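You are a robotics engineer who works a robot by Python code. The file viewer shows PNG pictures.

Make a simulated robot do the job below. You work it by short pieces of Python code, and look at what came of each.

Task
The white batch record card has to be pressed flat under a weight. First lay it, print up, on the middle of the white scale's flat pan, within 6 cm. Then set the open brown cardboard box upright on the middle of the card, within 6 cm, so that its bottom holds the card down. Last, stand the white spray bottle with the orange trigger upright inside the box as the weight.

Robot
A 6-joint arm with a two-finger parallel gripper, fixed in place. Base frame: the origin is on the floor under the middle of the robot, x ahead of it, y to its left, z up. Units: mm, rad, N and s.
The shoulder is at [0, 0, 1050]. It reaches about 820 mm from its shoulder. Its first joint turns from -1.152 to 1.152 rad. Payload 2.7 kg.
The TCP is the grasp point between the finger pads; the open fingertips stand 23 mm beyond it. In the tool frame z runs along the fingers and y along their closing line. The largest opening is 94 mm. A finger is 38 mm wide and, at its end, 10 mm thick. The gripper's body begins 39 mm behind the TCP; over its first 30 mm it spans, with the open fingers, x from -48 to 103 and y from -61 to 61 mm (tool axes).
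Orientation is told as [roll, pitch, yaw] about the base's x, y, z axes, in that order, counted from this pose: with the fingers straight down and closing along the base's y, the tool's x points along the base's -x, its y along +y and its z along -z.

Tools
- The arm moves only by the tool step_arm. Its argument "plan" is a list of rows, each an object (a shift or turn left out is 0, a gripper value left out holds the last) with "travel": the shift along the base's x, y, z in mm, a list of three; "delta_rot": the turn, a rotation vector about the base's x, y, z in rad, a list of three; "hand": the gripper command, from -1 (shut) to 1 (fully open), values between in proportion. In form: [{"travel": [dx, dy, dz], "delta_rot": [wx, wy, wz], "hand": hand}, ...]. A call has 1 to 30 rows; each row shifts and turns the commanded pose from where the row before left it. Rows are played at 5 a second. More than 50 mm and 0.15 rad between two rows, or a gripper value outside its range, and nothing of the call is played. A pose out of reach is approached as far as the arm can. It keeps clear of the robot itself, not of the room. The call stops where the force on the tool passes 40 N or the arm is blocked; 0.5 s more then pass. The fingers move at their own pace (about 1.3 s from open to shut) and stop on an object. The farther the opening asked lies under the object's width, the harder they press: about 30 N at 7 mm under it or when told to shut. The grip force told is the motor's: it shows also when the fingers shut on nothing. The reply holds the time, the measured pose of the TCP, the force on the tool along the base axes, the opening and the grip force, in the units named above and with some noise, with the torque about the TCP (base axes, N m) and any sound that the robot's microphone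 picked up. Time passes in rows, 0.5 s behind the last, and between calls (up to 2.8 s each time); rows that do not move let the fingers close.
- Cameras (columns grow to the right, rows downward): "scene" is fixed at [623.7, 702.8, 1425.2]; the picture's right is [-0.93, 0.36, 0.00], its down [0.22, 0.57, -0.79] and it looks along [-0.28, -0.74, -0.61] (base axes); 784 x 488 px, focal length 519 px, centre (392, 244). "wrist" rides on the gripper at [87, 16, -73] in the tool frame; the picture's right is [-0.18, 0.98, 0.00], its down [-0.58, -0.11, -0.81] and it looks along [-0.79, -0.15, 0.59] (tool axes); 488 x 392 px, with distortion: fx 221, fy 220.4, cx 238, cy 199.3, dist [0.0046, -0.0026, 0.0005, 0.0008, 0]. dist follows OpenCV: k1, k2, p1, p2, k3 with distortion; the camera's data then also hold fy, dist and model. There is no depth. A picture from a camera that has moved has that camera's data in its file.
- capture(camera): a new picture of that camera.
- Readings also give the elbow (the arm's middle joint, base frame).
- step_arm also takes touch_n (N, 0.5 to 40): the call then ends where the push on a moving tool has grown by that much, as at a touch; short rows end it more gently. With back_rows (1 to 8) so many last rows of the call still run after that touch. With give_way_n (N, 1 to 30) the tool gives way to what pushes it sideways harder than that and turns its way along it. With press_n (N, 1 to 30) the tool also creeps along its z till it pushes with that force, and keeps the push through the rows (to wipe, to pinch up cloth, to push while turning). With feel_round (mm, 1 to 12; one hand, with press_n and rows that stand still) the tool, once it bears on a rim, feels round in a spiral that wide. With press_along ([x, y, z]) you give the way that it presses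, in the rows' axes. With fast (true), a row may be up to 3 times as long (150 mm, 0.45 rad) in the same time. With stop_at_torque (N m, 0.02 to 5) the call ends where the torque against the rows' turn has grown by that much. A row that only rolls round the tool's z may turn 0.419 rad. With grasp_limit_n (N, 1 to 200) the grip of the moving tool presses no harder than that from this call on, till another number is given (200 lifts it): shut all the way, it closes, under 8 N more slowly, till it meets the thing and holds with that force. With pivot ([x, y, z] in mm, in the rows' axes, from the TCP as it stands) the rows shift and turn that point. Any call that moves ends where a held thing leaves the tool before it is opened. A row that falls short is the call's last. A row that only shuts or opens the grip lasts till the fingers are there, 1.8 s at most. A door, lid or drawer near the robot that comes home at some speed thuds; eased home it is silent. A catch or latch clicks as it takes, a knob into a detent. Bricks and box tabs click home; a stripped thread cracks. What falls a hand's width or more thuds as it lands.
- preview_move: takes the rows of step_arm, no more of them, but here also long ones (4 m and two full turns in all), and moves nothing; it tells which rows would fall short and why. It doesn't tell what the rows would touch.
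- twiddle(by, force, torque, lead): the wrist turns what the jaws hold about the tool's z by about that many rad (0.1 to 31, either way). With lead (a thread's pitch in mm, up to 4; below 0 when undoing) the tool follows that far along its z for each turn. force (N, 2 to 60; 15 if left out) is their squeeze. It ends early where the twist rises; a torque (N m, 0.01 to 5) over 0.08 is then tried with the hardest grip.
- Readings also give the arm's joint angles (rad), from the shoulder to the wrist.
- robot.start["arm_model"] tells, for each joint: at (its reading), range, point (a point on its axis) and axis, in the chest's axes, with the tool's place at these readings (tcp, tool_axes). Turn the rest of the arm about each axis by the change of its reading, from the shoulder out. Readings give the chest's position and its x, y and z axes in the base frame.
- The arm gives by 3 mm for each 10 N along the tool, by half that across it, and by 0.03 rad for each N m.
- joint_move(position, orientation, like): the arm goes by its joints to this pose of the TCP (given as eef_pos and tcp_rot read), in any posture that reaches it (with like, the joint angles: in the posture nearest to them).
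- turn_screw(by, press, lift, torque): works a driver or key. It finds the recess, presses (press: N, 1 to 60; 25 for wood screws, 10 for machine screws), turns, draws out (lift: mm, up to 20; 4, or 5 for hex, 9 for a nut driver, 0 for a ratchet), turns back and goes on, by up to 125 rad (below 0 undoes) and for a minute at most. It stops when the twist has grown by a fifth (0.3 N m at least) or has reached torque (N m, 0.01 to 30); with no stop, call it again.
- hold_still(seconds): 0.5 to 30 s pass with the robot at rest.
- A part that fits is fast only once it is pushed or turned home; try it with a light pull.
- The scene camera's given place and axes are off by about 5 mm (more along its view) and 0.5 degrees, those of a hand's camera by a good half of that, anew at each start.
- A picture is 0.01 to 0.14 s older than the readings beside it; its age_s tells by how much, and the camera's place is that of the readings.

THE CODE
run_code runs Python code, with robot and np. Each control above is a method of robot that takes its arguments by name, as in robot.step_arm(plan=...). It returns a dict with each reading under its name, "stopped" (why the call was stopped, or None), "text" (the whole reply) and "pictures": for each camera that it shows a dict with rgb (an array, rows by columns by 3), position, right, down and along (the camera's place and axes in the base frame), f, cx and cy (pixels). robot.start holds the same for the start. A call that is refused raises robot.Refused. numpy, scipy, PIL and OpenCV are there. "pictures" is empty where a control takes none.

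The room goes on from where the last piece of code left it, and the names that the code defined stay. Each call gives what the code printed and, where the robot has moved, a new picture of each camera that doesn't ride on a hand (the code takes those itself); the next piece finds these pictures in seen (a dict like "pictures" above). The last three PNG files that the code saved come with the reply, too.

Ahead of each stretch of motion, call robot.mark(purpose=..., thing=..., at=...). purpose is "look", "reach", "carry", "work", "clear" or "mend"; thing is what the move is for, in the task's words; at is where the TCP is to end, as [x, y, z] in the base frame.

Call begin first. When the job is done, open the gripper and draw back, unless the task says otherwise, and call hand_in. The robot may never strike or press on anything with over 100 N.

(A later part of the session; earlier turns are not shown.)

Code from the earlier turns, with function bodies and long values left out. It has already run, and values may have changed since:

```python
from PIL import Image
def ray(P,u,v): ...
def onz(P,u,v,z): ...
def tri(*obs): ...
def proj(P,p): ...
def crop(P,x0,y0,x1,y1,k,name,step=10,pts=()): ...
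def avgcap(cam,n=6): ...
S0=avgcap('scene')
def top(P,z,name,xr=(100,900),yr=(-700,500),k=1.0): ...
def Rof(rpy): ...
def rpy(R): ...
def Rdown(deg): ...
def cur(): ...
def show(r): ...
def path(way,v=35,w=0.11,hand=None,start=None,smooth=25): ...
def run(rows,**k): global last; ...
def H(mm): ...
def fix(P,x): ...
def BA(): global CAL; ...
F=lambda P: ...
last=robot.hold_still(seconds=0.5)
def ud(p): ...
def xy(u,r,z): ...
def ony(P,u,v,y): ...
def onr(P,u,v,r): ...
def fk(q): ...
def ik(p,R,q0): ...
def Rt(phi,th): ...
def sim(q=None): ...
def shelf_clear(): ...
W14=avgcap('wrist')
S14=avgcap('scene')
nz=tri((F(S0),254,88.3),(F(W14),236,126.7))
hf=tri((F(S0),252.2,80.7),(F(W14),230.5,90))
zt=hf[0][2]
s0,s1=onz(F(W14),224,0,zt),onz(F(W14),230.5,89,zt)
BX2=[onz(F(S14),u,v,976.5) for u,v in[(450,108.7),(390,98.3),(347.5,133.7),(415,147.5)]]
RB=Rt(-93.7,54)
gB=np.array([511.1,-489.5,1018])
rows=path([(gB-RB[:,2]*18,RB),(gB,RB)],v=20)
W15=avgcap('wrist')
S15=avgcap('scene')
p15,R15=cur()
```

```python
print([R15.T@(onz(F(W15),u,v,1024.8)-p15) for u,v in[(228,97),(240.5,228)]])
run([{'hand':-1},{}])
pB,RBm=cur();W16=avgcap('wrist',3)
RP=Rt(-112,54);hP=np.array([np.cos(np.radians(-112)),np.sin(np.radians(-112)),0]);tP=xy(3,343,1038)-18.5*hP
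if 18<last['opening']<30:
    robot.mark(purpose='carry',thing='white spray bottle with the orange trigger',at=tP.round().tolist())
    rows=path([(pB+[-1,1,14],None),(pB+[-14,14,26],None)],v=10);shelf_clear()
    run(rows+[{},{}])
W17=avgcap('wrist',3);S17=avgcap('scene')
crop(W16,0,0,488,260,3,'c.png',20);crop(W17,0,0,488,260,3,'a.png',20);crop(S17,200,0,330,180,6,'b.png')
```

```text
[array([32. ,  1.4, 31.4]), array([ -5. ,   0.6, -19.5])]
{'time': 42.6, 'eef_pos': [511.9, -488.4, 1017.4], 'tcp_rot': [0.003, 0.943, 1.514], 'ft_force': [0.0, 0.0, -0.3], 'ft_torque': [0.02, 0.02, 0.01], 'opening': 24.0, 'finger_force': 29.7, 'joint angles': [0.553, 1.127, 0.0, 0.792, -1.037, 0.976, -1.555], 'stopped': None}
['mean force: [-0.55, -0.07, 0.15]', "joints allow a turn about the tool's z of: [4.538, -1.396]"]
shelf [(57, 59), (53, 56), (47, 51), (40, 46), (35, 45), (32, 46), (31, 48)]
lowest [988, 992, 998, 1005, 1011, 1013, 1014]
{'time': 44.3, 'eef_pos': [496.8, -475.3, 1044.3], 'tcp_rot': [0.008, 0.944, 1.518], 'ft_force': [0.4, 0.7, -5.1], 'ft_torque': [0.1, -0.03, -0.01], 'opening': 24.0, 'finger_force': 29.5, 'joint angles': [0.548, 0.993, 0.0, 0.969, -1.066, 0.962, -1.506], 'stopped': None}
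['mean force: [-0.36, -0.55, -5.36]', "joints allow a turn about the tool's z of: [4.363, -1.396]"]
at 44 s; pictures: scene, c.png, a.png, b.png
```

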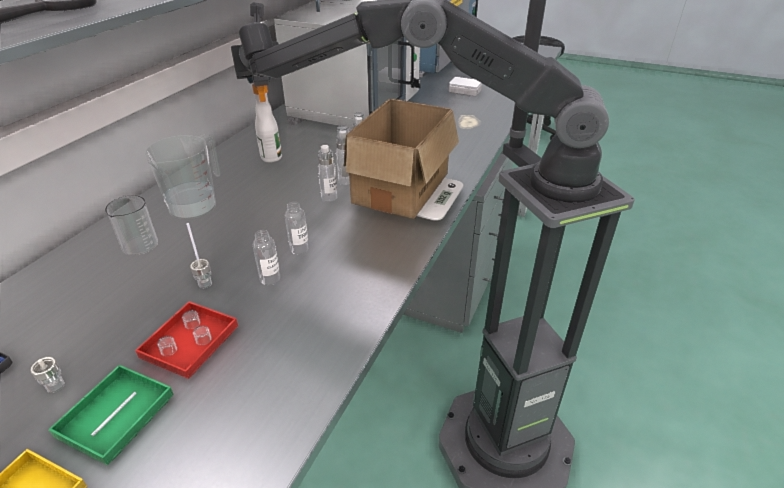

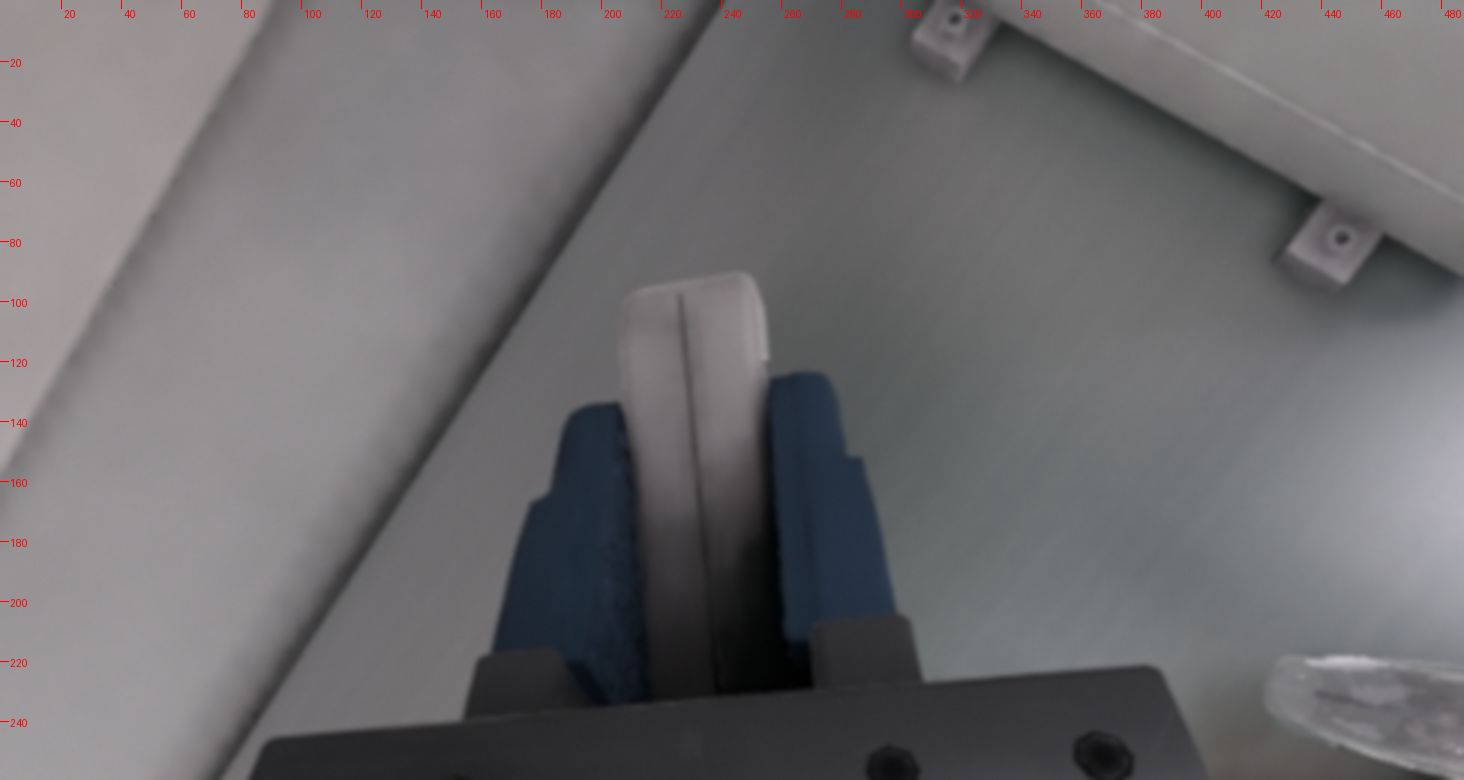

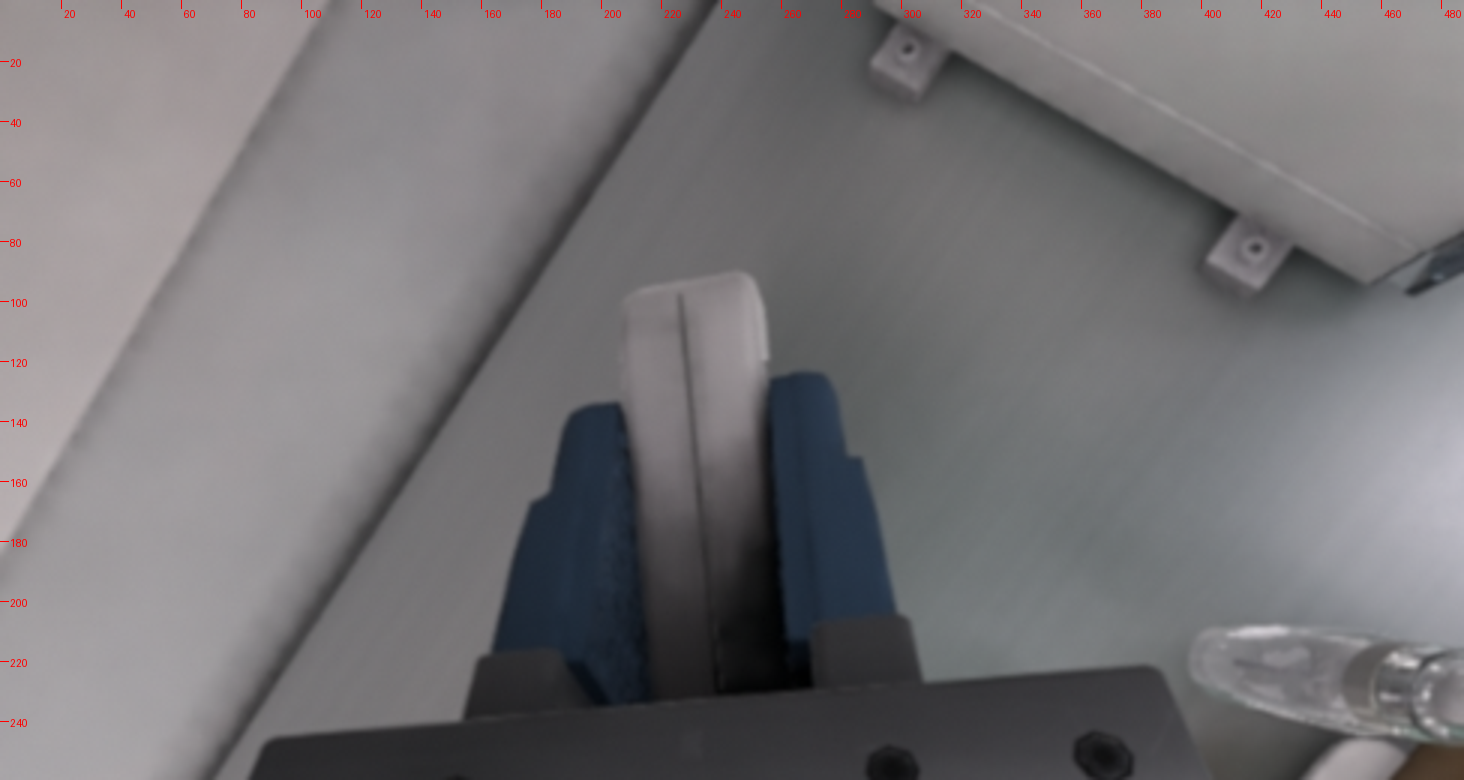

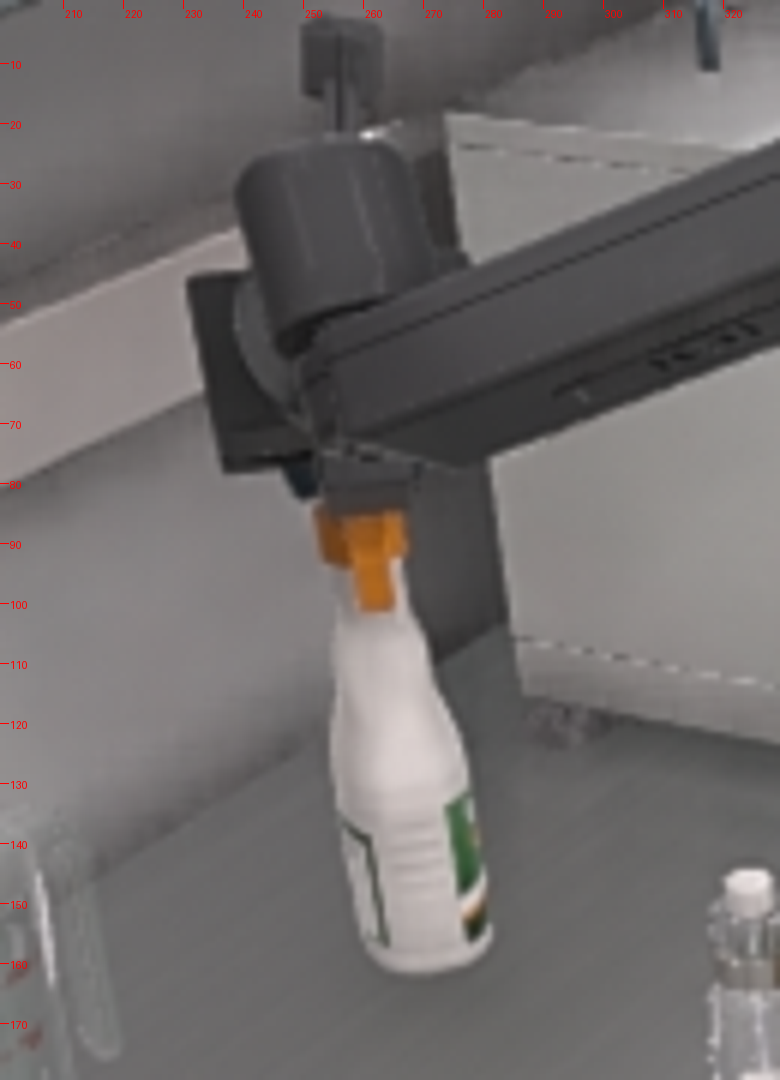

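```python
phi=-122
RP=Rt(phi,54);hP=np.array([np.cos(np.radians(phi)),np.sin(np.radians(phi)),0]);tP=xy(3,343,1038)-18.5*hP
way=[(xy(16,620,1062),Rt(-96,54)),(xy(17,580,1140),Rt(-100,54)),(xy(18,535,1208),Rt(-105,54)),(xy(20,440,1226),Rt(-113,54)),(tP+[8,-8,182],RP),(tP+[0,0,165],RP)]
rows=path(way,v=28);shelf_clear()
for p,Q in zip(path.pp,path.qq):
    R=Q.as_matrix();h=R[:,2].copy();h[2]=0;h/=np.linalg.norm(h);b=ud(p+18.5*h-[0,0,215.5])
    print(b,'small',round(np.hypot(max(0,abs(b[1]-496)-60),max(0,b[2]-940))),'rim',round(np.hypot(max(0,abs(b[1]-425)-42),max(0,b[2]-980))))
print(len(rows),robot.preview_move(plan=rows)['text'],tP)
print(robot.preview_move(plan=rows+[{'travel':[0,0,-170]}])['text'])
```

```text
shelf [(30, 47), (30, 54), (30, 67), (44, 83), (47, 92), (50, 96), (57, 103), (48, 114), (55, 124), (63, 136), (81, 152), (107, 173), (136, 197), (166, 221), (196, 245), (224, 268), (248, 287), (260, 298), (265, 302)]
lowest [1015, 1016, 1019, 1028, 1041, 1065, 1094, 1120, 1148, 1171, 1183, 1190, 1195, 1197, 1197, 1195, 1192, 1184, 1174]
[  1.3 699.6 828.8] small 144 rim 233
[  1.4 688.6 829.2] small 133 rim 222
[  1.4 667.9 832.4] small 112 rim 201
[  1.5 641.7 841.2] small 86 rim 175
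[  1.7 623.5 854. ] small 67 rim 156
[  1.7 610.6 878.3] small 55 rim 144
[  1.8 599.  907.4] small 43 rim 132
[  1.8 585.5 933.6] small 30 rim 119
[  1.9 571.1 961.3] small 26 rim 104
[  1.9 554.9 984.7] small 45 rim 88
[  2.  534.8 996.1] small 56 rim 70
[   2.3  508.1 1003.4] small 63 rim 47
[   2.6  477.9 1008.5] small 69 rim 31
[   2.8  448.  1010.5] small 70 rim 30
[   3.   417.6 1010.1] small 72 rim 30
[   3.   386.5 1008.5] small 85 rim 29
[   3.   360.  1005.6] small 100 rim 34
[  3.  347.7 997.2] small 105 rim 39
[  3.  343.  987.5] small 104 rim 41
18 every row is in reach [ 254.5 -224.7 1038. ]
every row is in reach
at 44 s; pictures: scene
```

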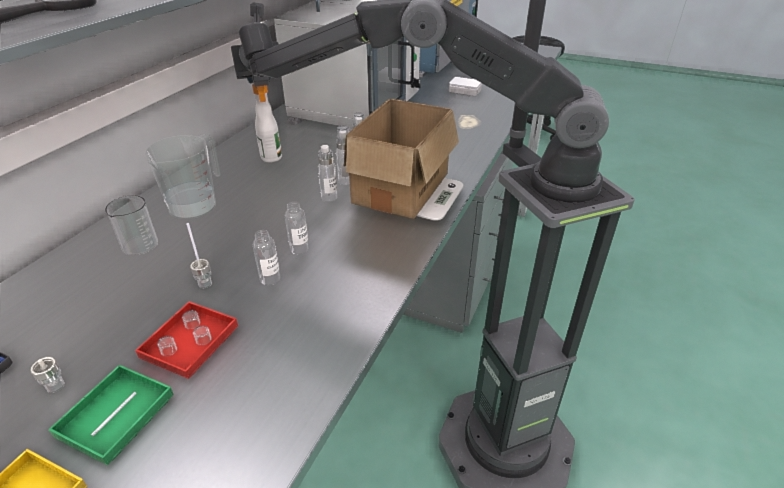

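```python
robot.mark(purpose='carry',thing='white spray bottle with the orange trigger',at=tP.round().tolist())
run(rows)
W18=avgcap('wrist',3);S18=avgcap('scene');p18,R18=cur()
crop(W18,0,0,488,260,3,'a.png',20);crop(F(S18),300,0,500,240,5,'b.png',10,[p18+18.5*hP-[0,0,215]]+BX2)
```

```text
{'time': 48.3, 'eef_pos': [253.4, -223.3, 1201.4], 'tcp_rot': [-0.007, 0.943, 1.004], 'ft_force': [0.0, -0.1, -6.1], 'ft_torque': [0.07, -0.02, 0.01], 'opening': 24.0, 'finger_force': 30.1, 'joint angles': [0.225, -0.016, 0.0, 1.998, -0.871, 1.578, -1.04], 'stopped': None}
["joints allow a turn about the tool's z of: [4.014, -1.92]"]
at 48 s; pictures: scene, a.png, b.png
```

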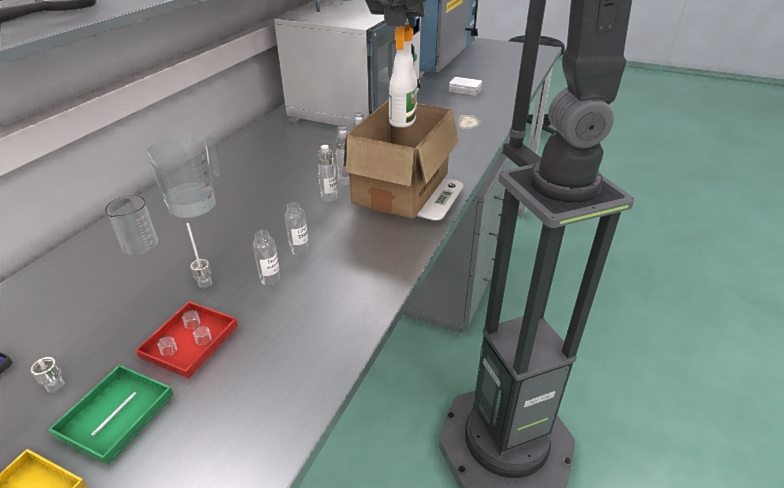

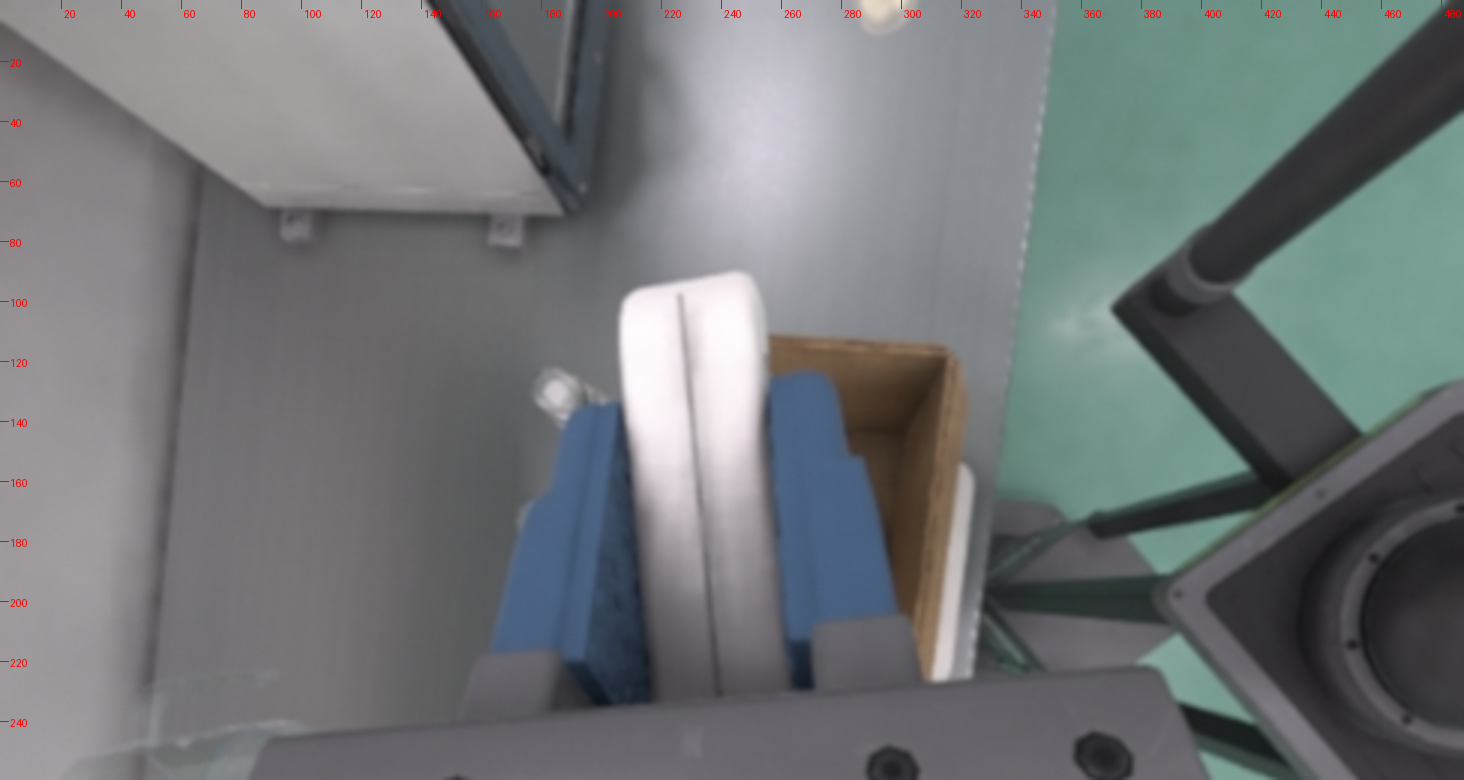

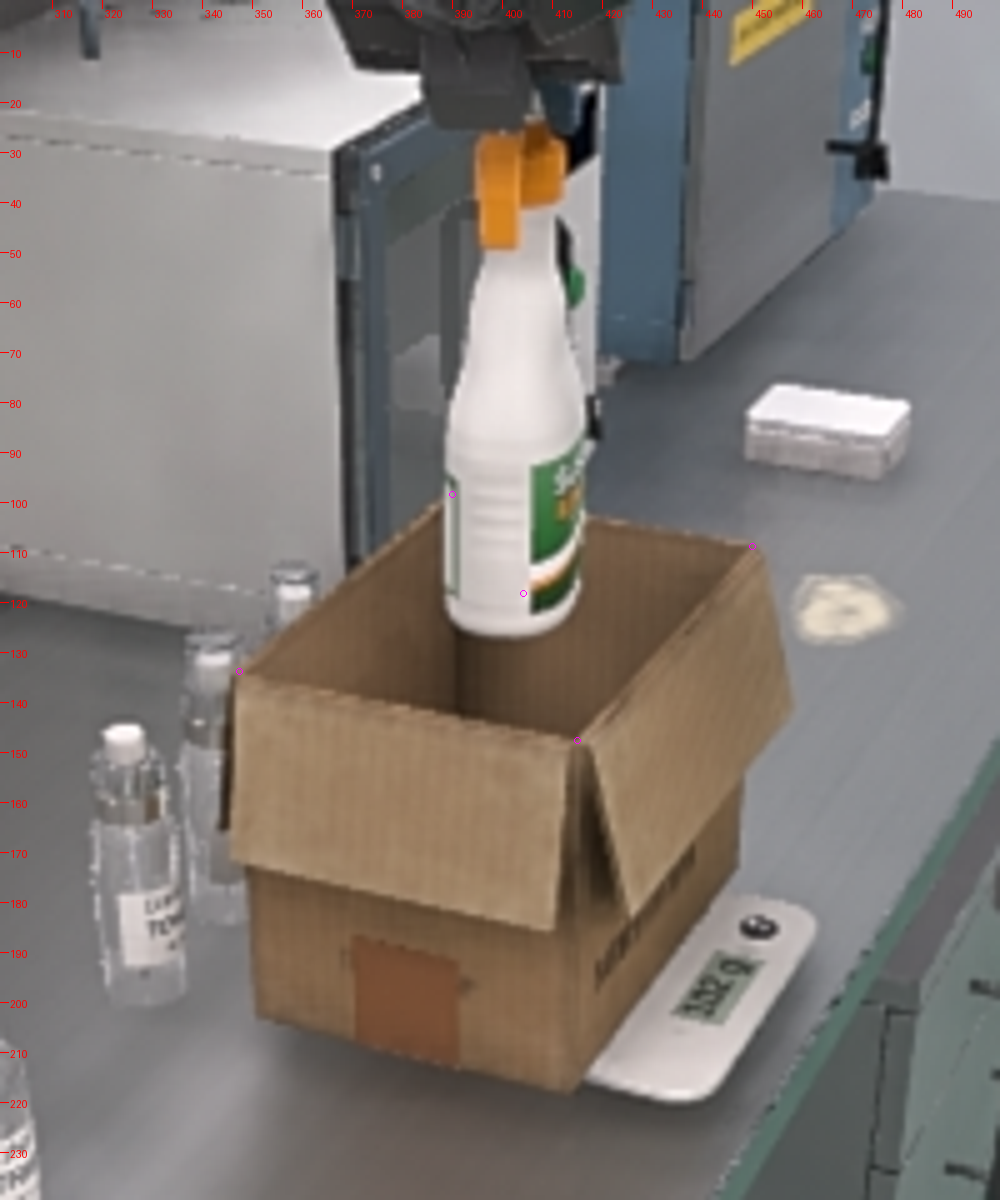

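```python
run(path([(tP+[0,0,12],RP)],v=28))
if not last['stopped']: run([{'travel':[0,0,-1.5]}]*14,touch_n=6)
W19=avgcap('wrist',3);S19=avgcap('scene');p19,R19=cur()
crop(W19,0,0,488,260,3,'a.png',20);crop(F(S19),300,0,500,240,5,'b.png',10,BX2)
```

```text
{'time': 50.3, 'eef_pos': [256.0, -225.9, 1048.9], 'tcp_rot': [0.002, 0.941, 1.011], 'ft_force': [1.0, 0.4, -4.3], 'ft_torque': [0.08, -0.1, 0.01], 'opening': 24.0, 'finger_force': 30.3, 'joint angles': [0.234, 0.206, 0.0, 2.257, -0.93, 1.272, -0.672], 'stopped': None}
["joints allow a turn about the tool's z of: [3.665, -2.269]"]
{'time': 52.3, 'eef_pos': [256.5, -226.2, 1044.3], 'tcp_rot': [-0.001, 0.943, 1.009], 'ft_force': [0.1, -0.6, -5.0], 'ft_torque': [0.04, -0.09, -0.01], 'opening': 24.0, 'finger_force': 30.4, 'joint angles': [0.234, 0.218, 0.0, 2.264, -0.935, 1.262, -0.654], 'stopped': "stopped in row 7: the force on the tool changed by as much as was asked; the commanded pose now lies on the row's line, as far along as the tool got"}
["joints allow a turn about the tool's z of: [3.665, -2.269]", "stopped in row 7: the force on the tool changed by as much as was asked; the commanded pose now lies on the row's line, as far along as the tool got"]
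at 52 s; pictures: scene, a.png, b.png
```

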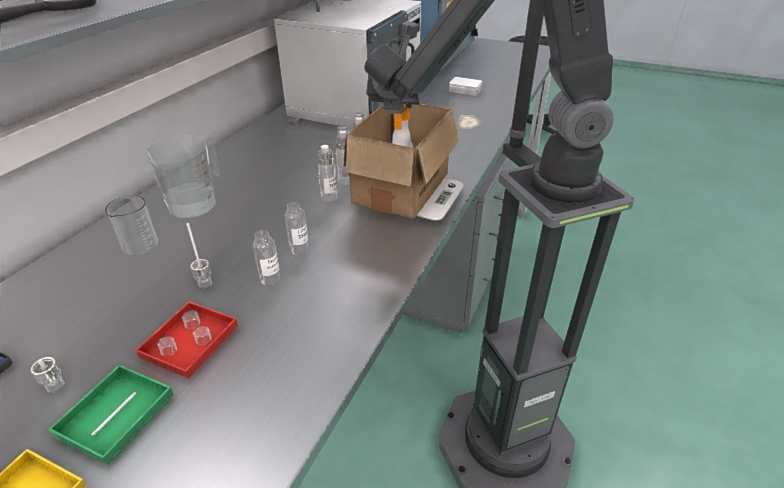

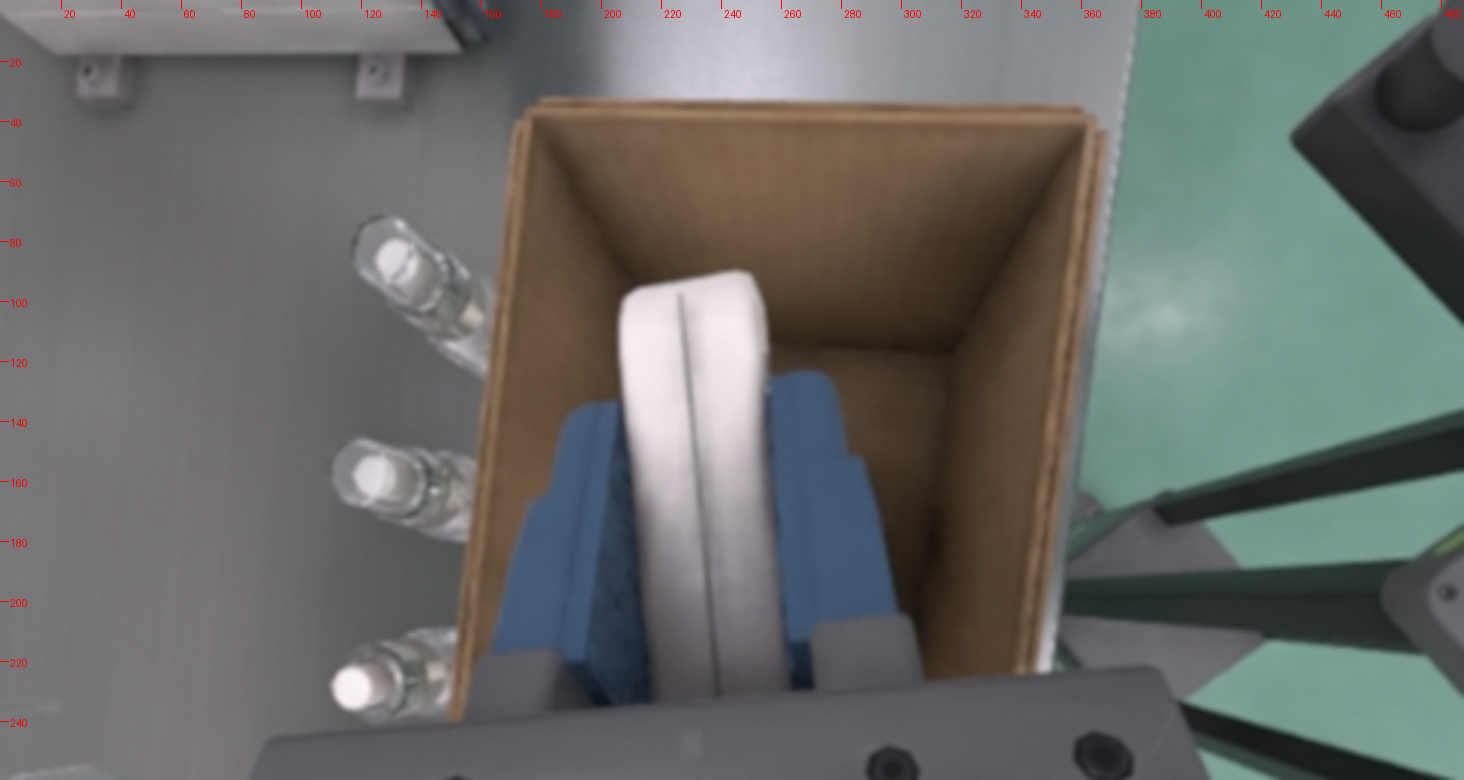

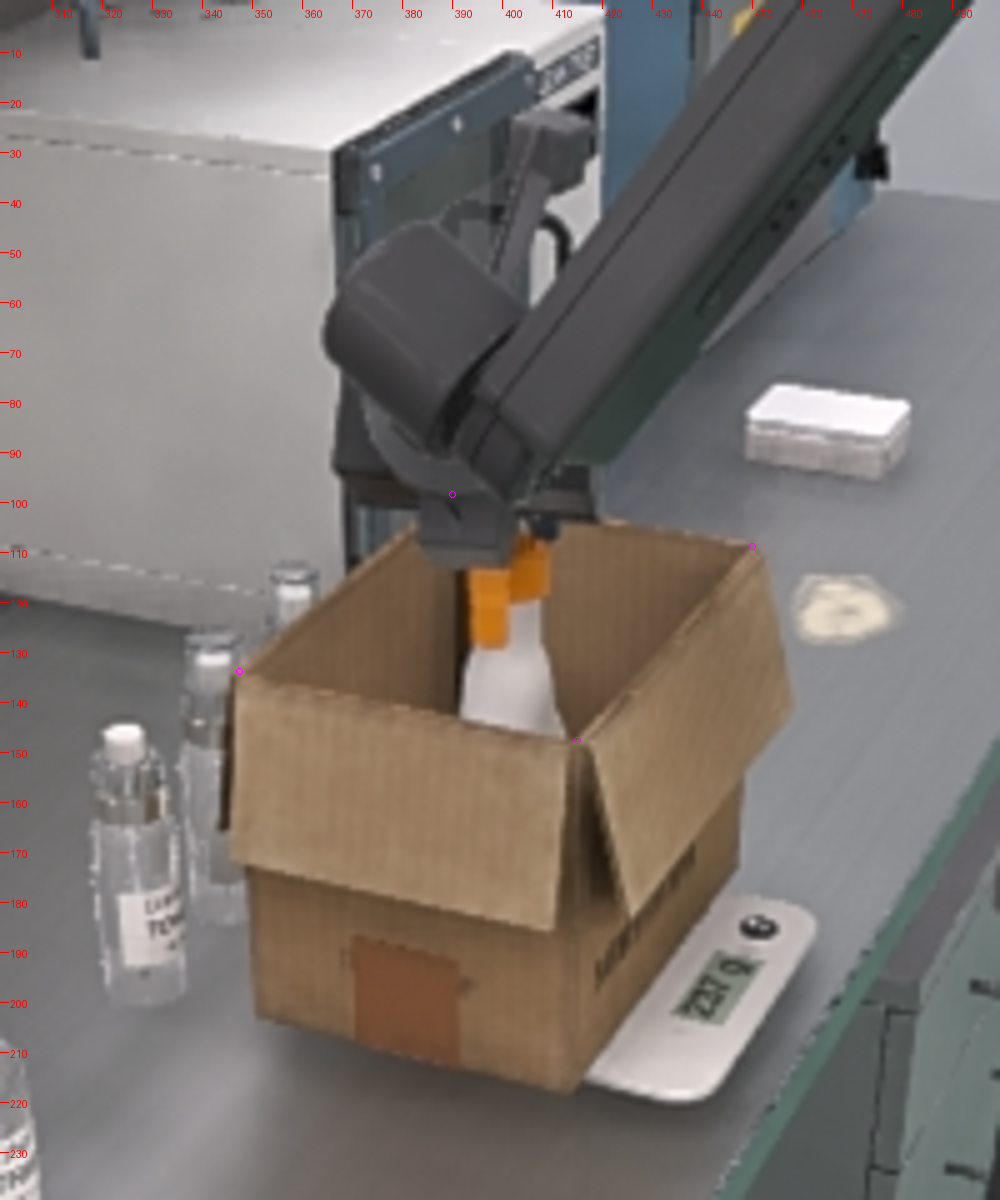

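```python
run([{'travel':[0,0,-0.7]},{'travel':[0,0,-0.7]},{},{}])
endp=tP-RP[:,2]*90+[0,0,60]
if last['ft_force'][2]>-3:
    robot.mark(purpose='clear',thing='white spray bottle with the orange trigger',at=endp.round().tolist())
    run([{'hand':1}])
W20=avgcap('wrist',3);S20=avgcap('scene')
crop(W20,0,0,488,260,3,'a.png',20);crop(F(S20),300,0,500,240,5,'b.png',10,BX2)
```

```text
{'time': 53.2, 'eef_pos': [256.6, -226.2, 1044.2], 'tcp_rot': [0.001, 0.945, 1.011], 'ft_force': [-0.4, -0.1, -0.8], 'ft_torque': [0.05, -0.09, -0.01], 'opening': 24.0, 'finger_force': 29.9, 'joint angles': [0.234, 0.22, 0.0, 2.262, -0.935, 1.262, -0.654], 'stopped': None}
['mean force: [0.14, -0.06, -0.94]', "joints allow a turn about the tool's z of: [3.665, -2.269]"]
{'time': 55.0, 'eef_pos': [256.6, -226.5, 1044.5], 'tcp_rot': [-0.002, 0.943, 1.01], 'ft_force': [0.8, 0.0, -0.3], 'ft_torque': [0.0, 0.01, -0.01], 'opening': 93.8, 'finger_force': 0.0, 'joint angles': [0.234, 0.218, 0.0, 2.262, -0.935, 1.262, -0.656], 'stopped': None}
['mean force: [0.11, 0.19, -0.55]', "joints allow a turn about the tool's z of: [3.665, -2.269]"]
at 55 s; pictures: scene, a.png, b.png
```

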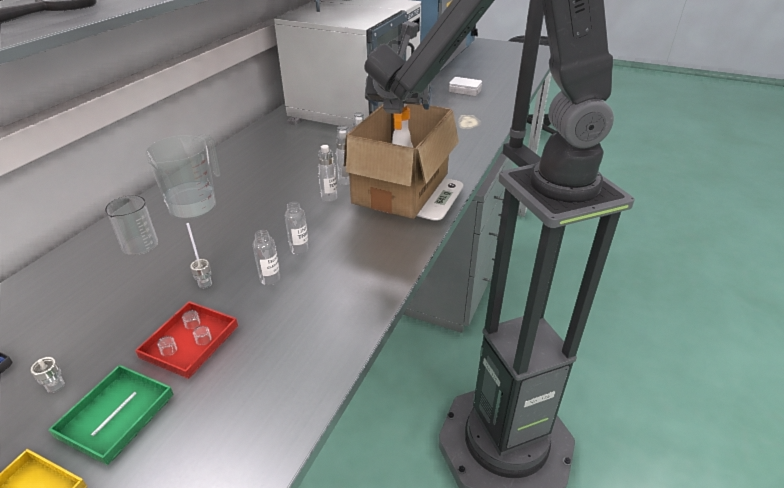

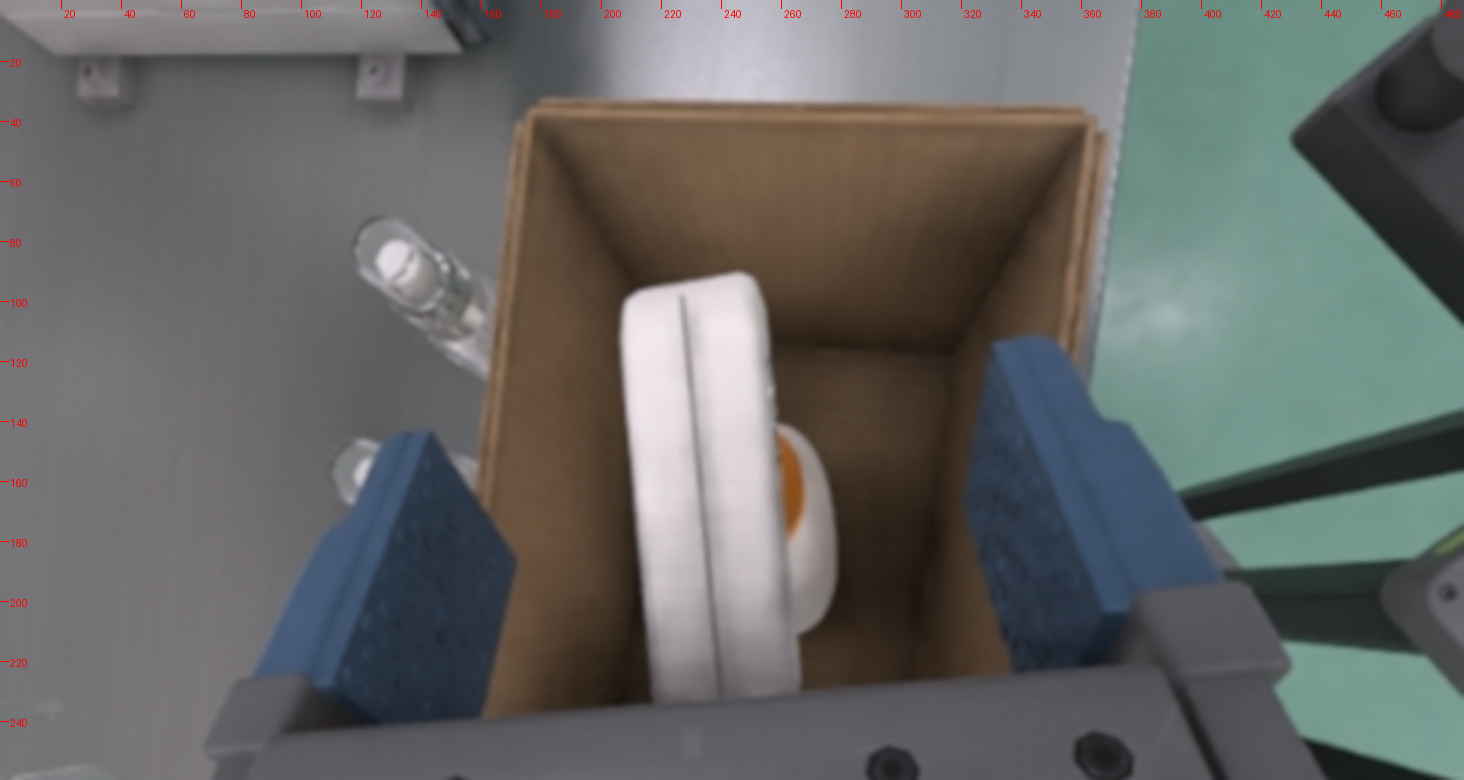

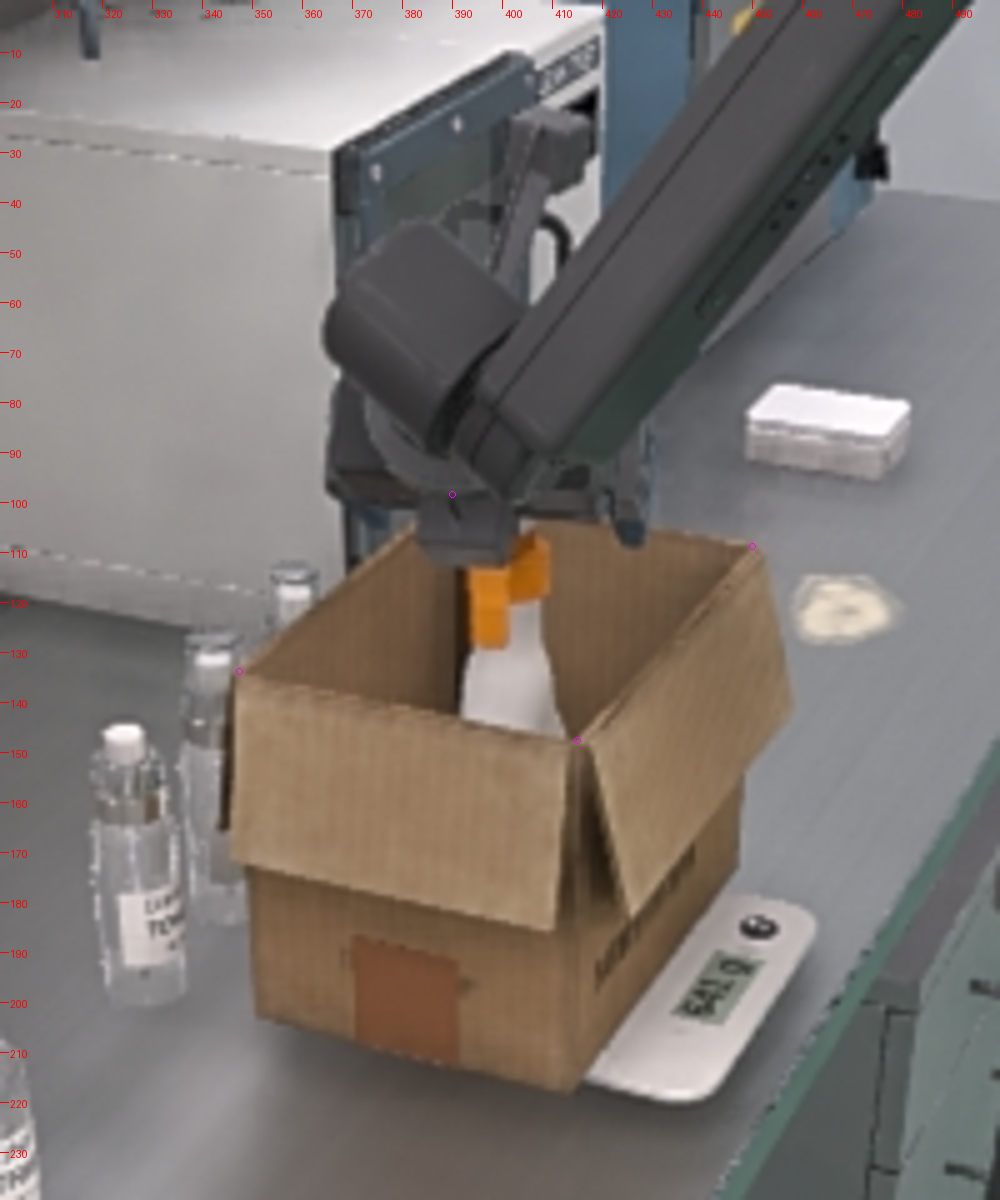

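```python
p,R=cur();endp=p-R[:,2]*130+[0,0,65]
robot.mark(purpose='clear',thing='white spray bottle with the orange trigger',at=endp.round().tolist())
rows=path([(p-R[:,2]*50,None),(endp,None)],v=30)
print(robot.preview_move(plan=rows)['text'])
run(rows)
W21=avgcap('wrist',3);S21=avgcap('scene')
crop(W21,0,0,488,260,3,'a.png',20);crop(F(S21),300,0,500,240,5,'b.png',10,BX2)
d=np.abs(S21['rgb'].astype(float)-S0['rgb']).max(2);Image.fromarray(np.clip(d*4,0,255).astype('u1')).resize((1568,976)).save('c.png')
```

```text
every row is in reach
{'time': 57.0, 'eef_pos': [310.9, -136.0, 1183.0], 'tcp_rot': [0.001, 0.944, 1.011], 'ft_force': [0.9, 0.0, -0.5], 'ft_torque': [-0.01, 0.0, -0.02], 'opening': 93.8, 'finger_force': 0.1, 'joint angles': [-0.045, 0.124, 0.0, 1.88, -0.74, 1.742, -0.86], 'stopped': None}
["joints allow a turn about the tool's z of: [3.84, -2.094]"]
at 57 s; pictures: scene, a.png, b.png, c.png
```

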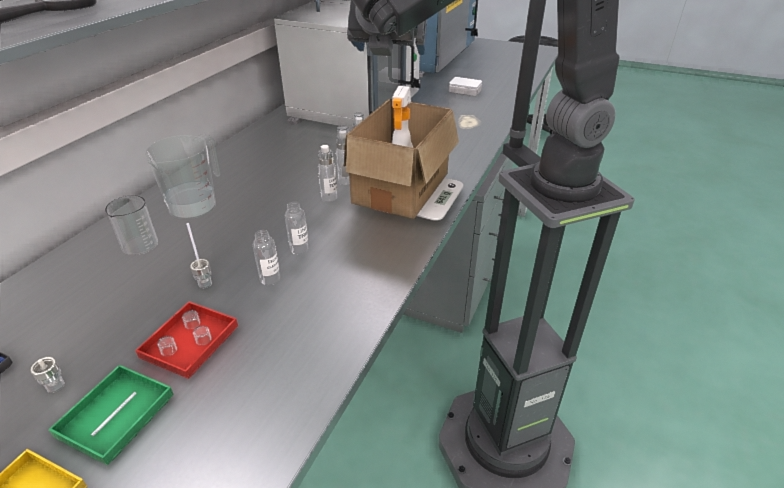

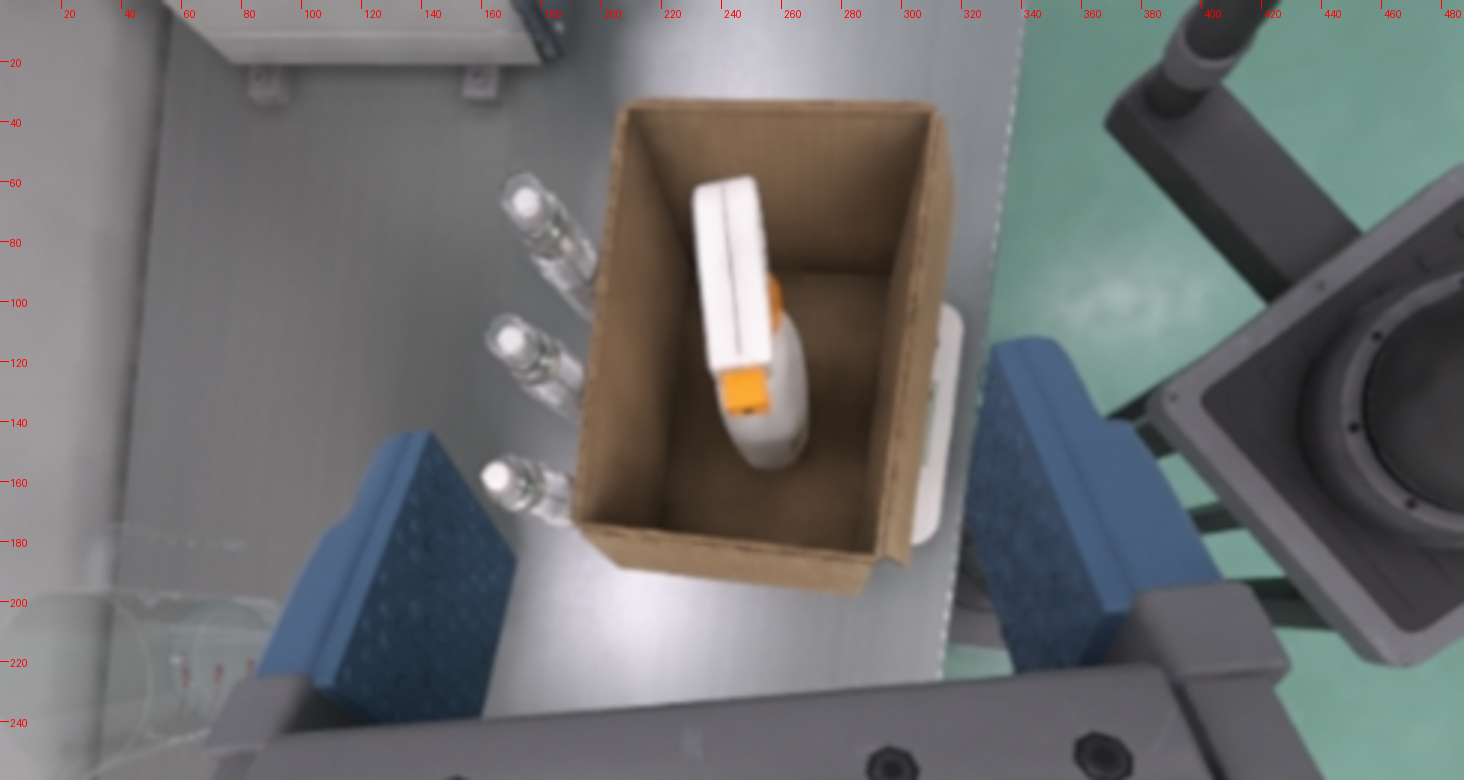

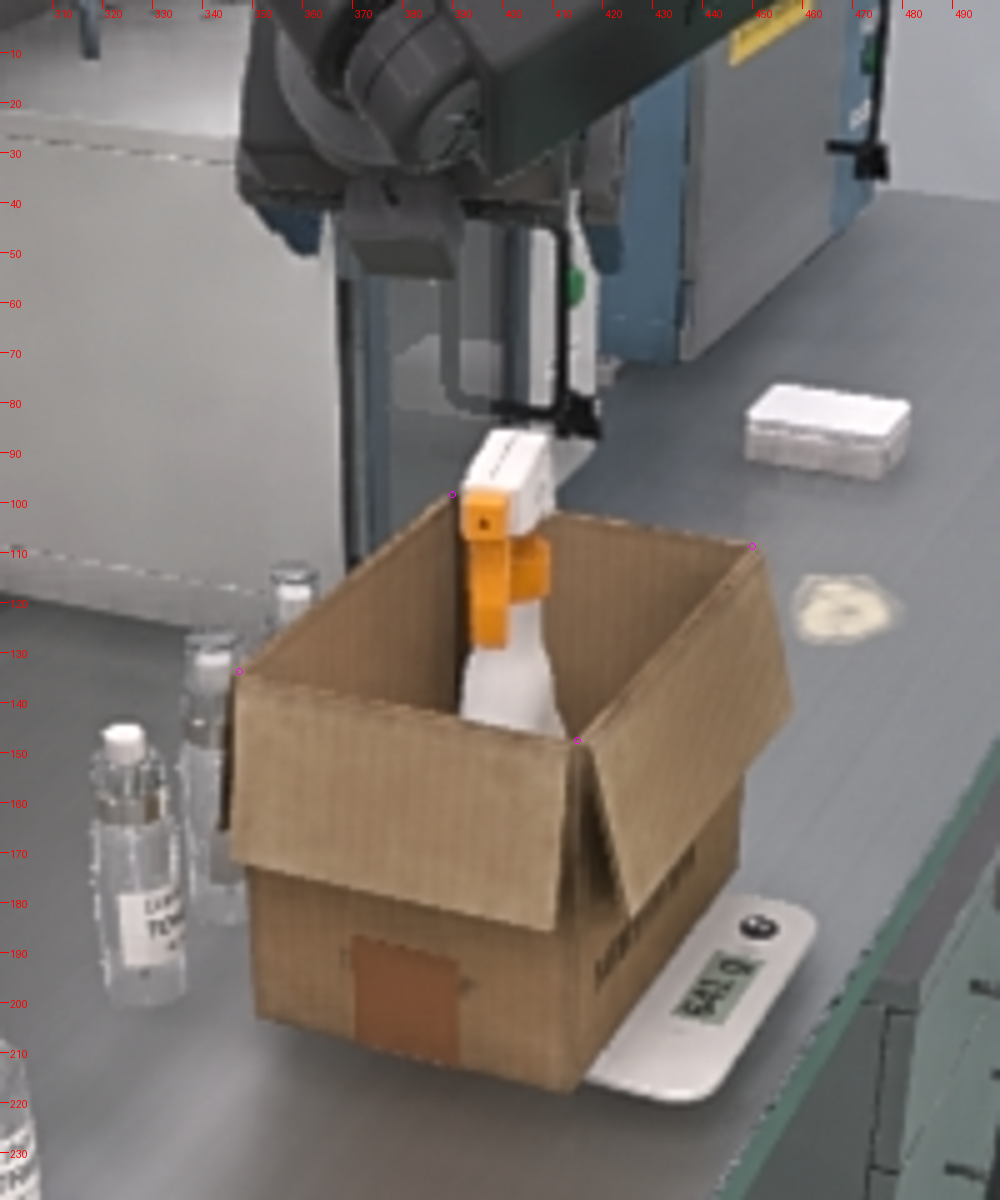

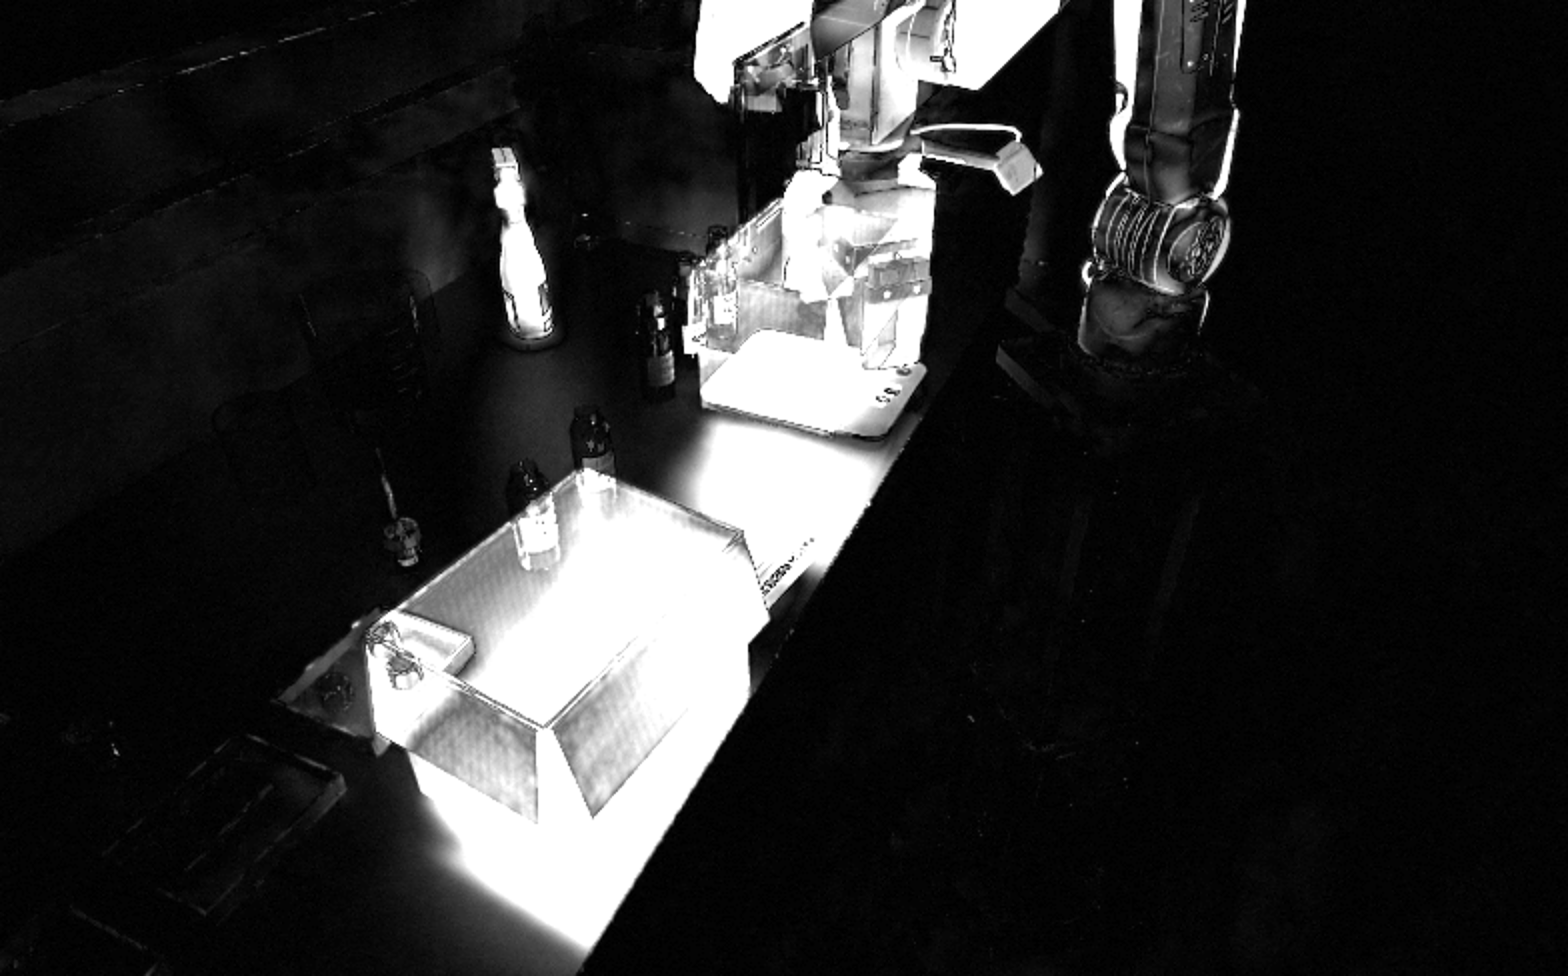

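Request:
hand_in()

```text
Handed in.
```

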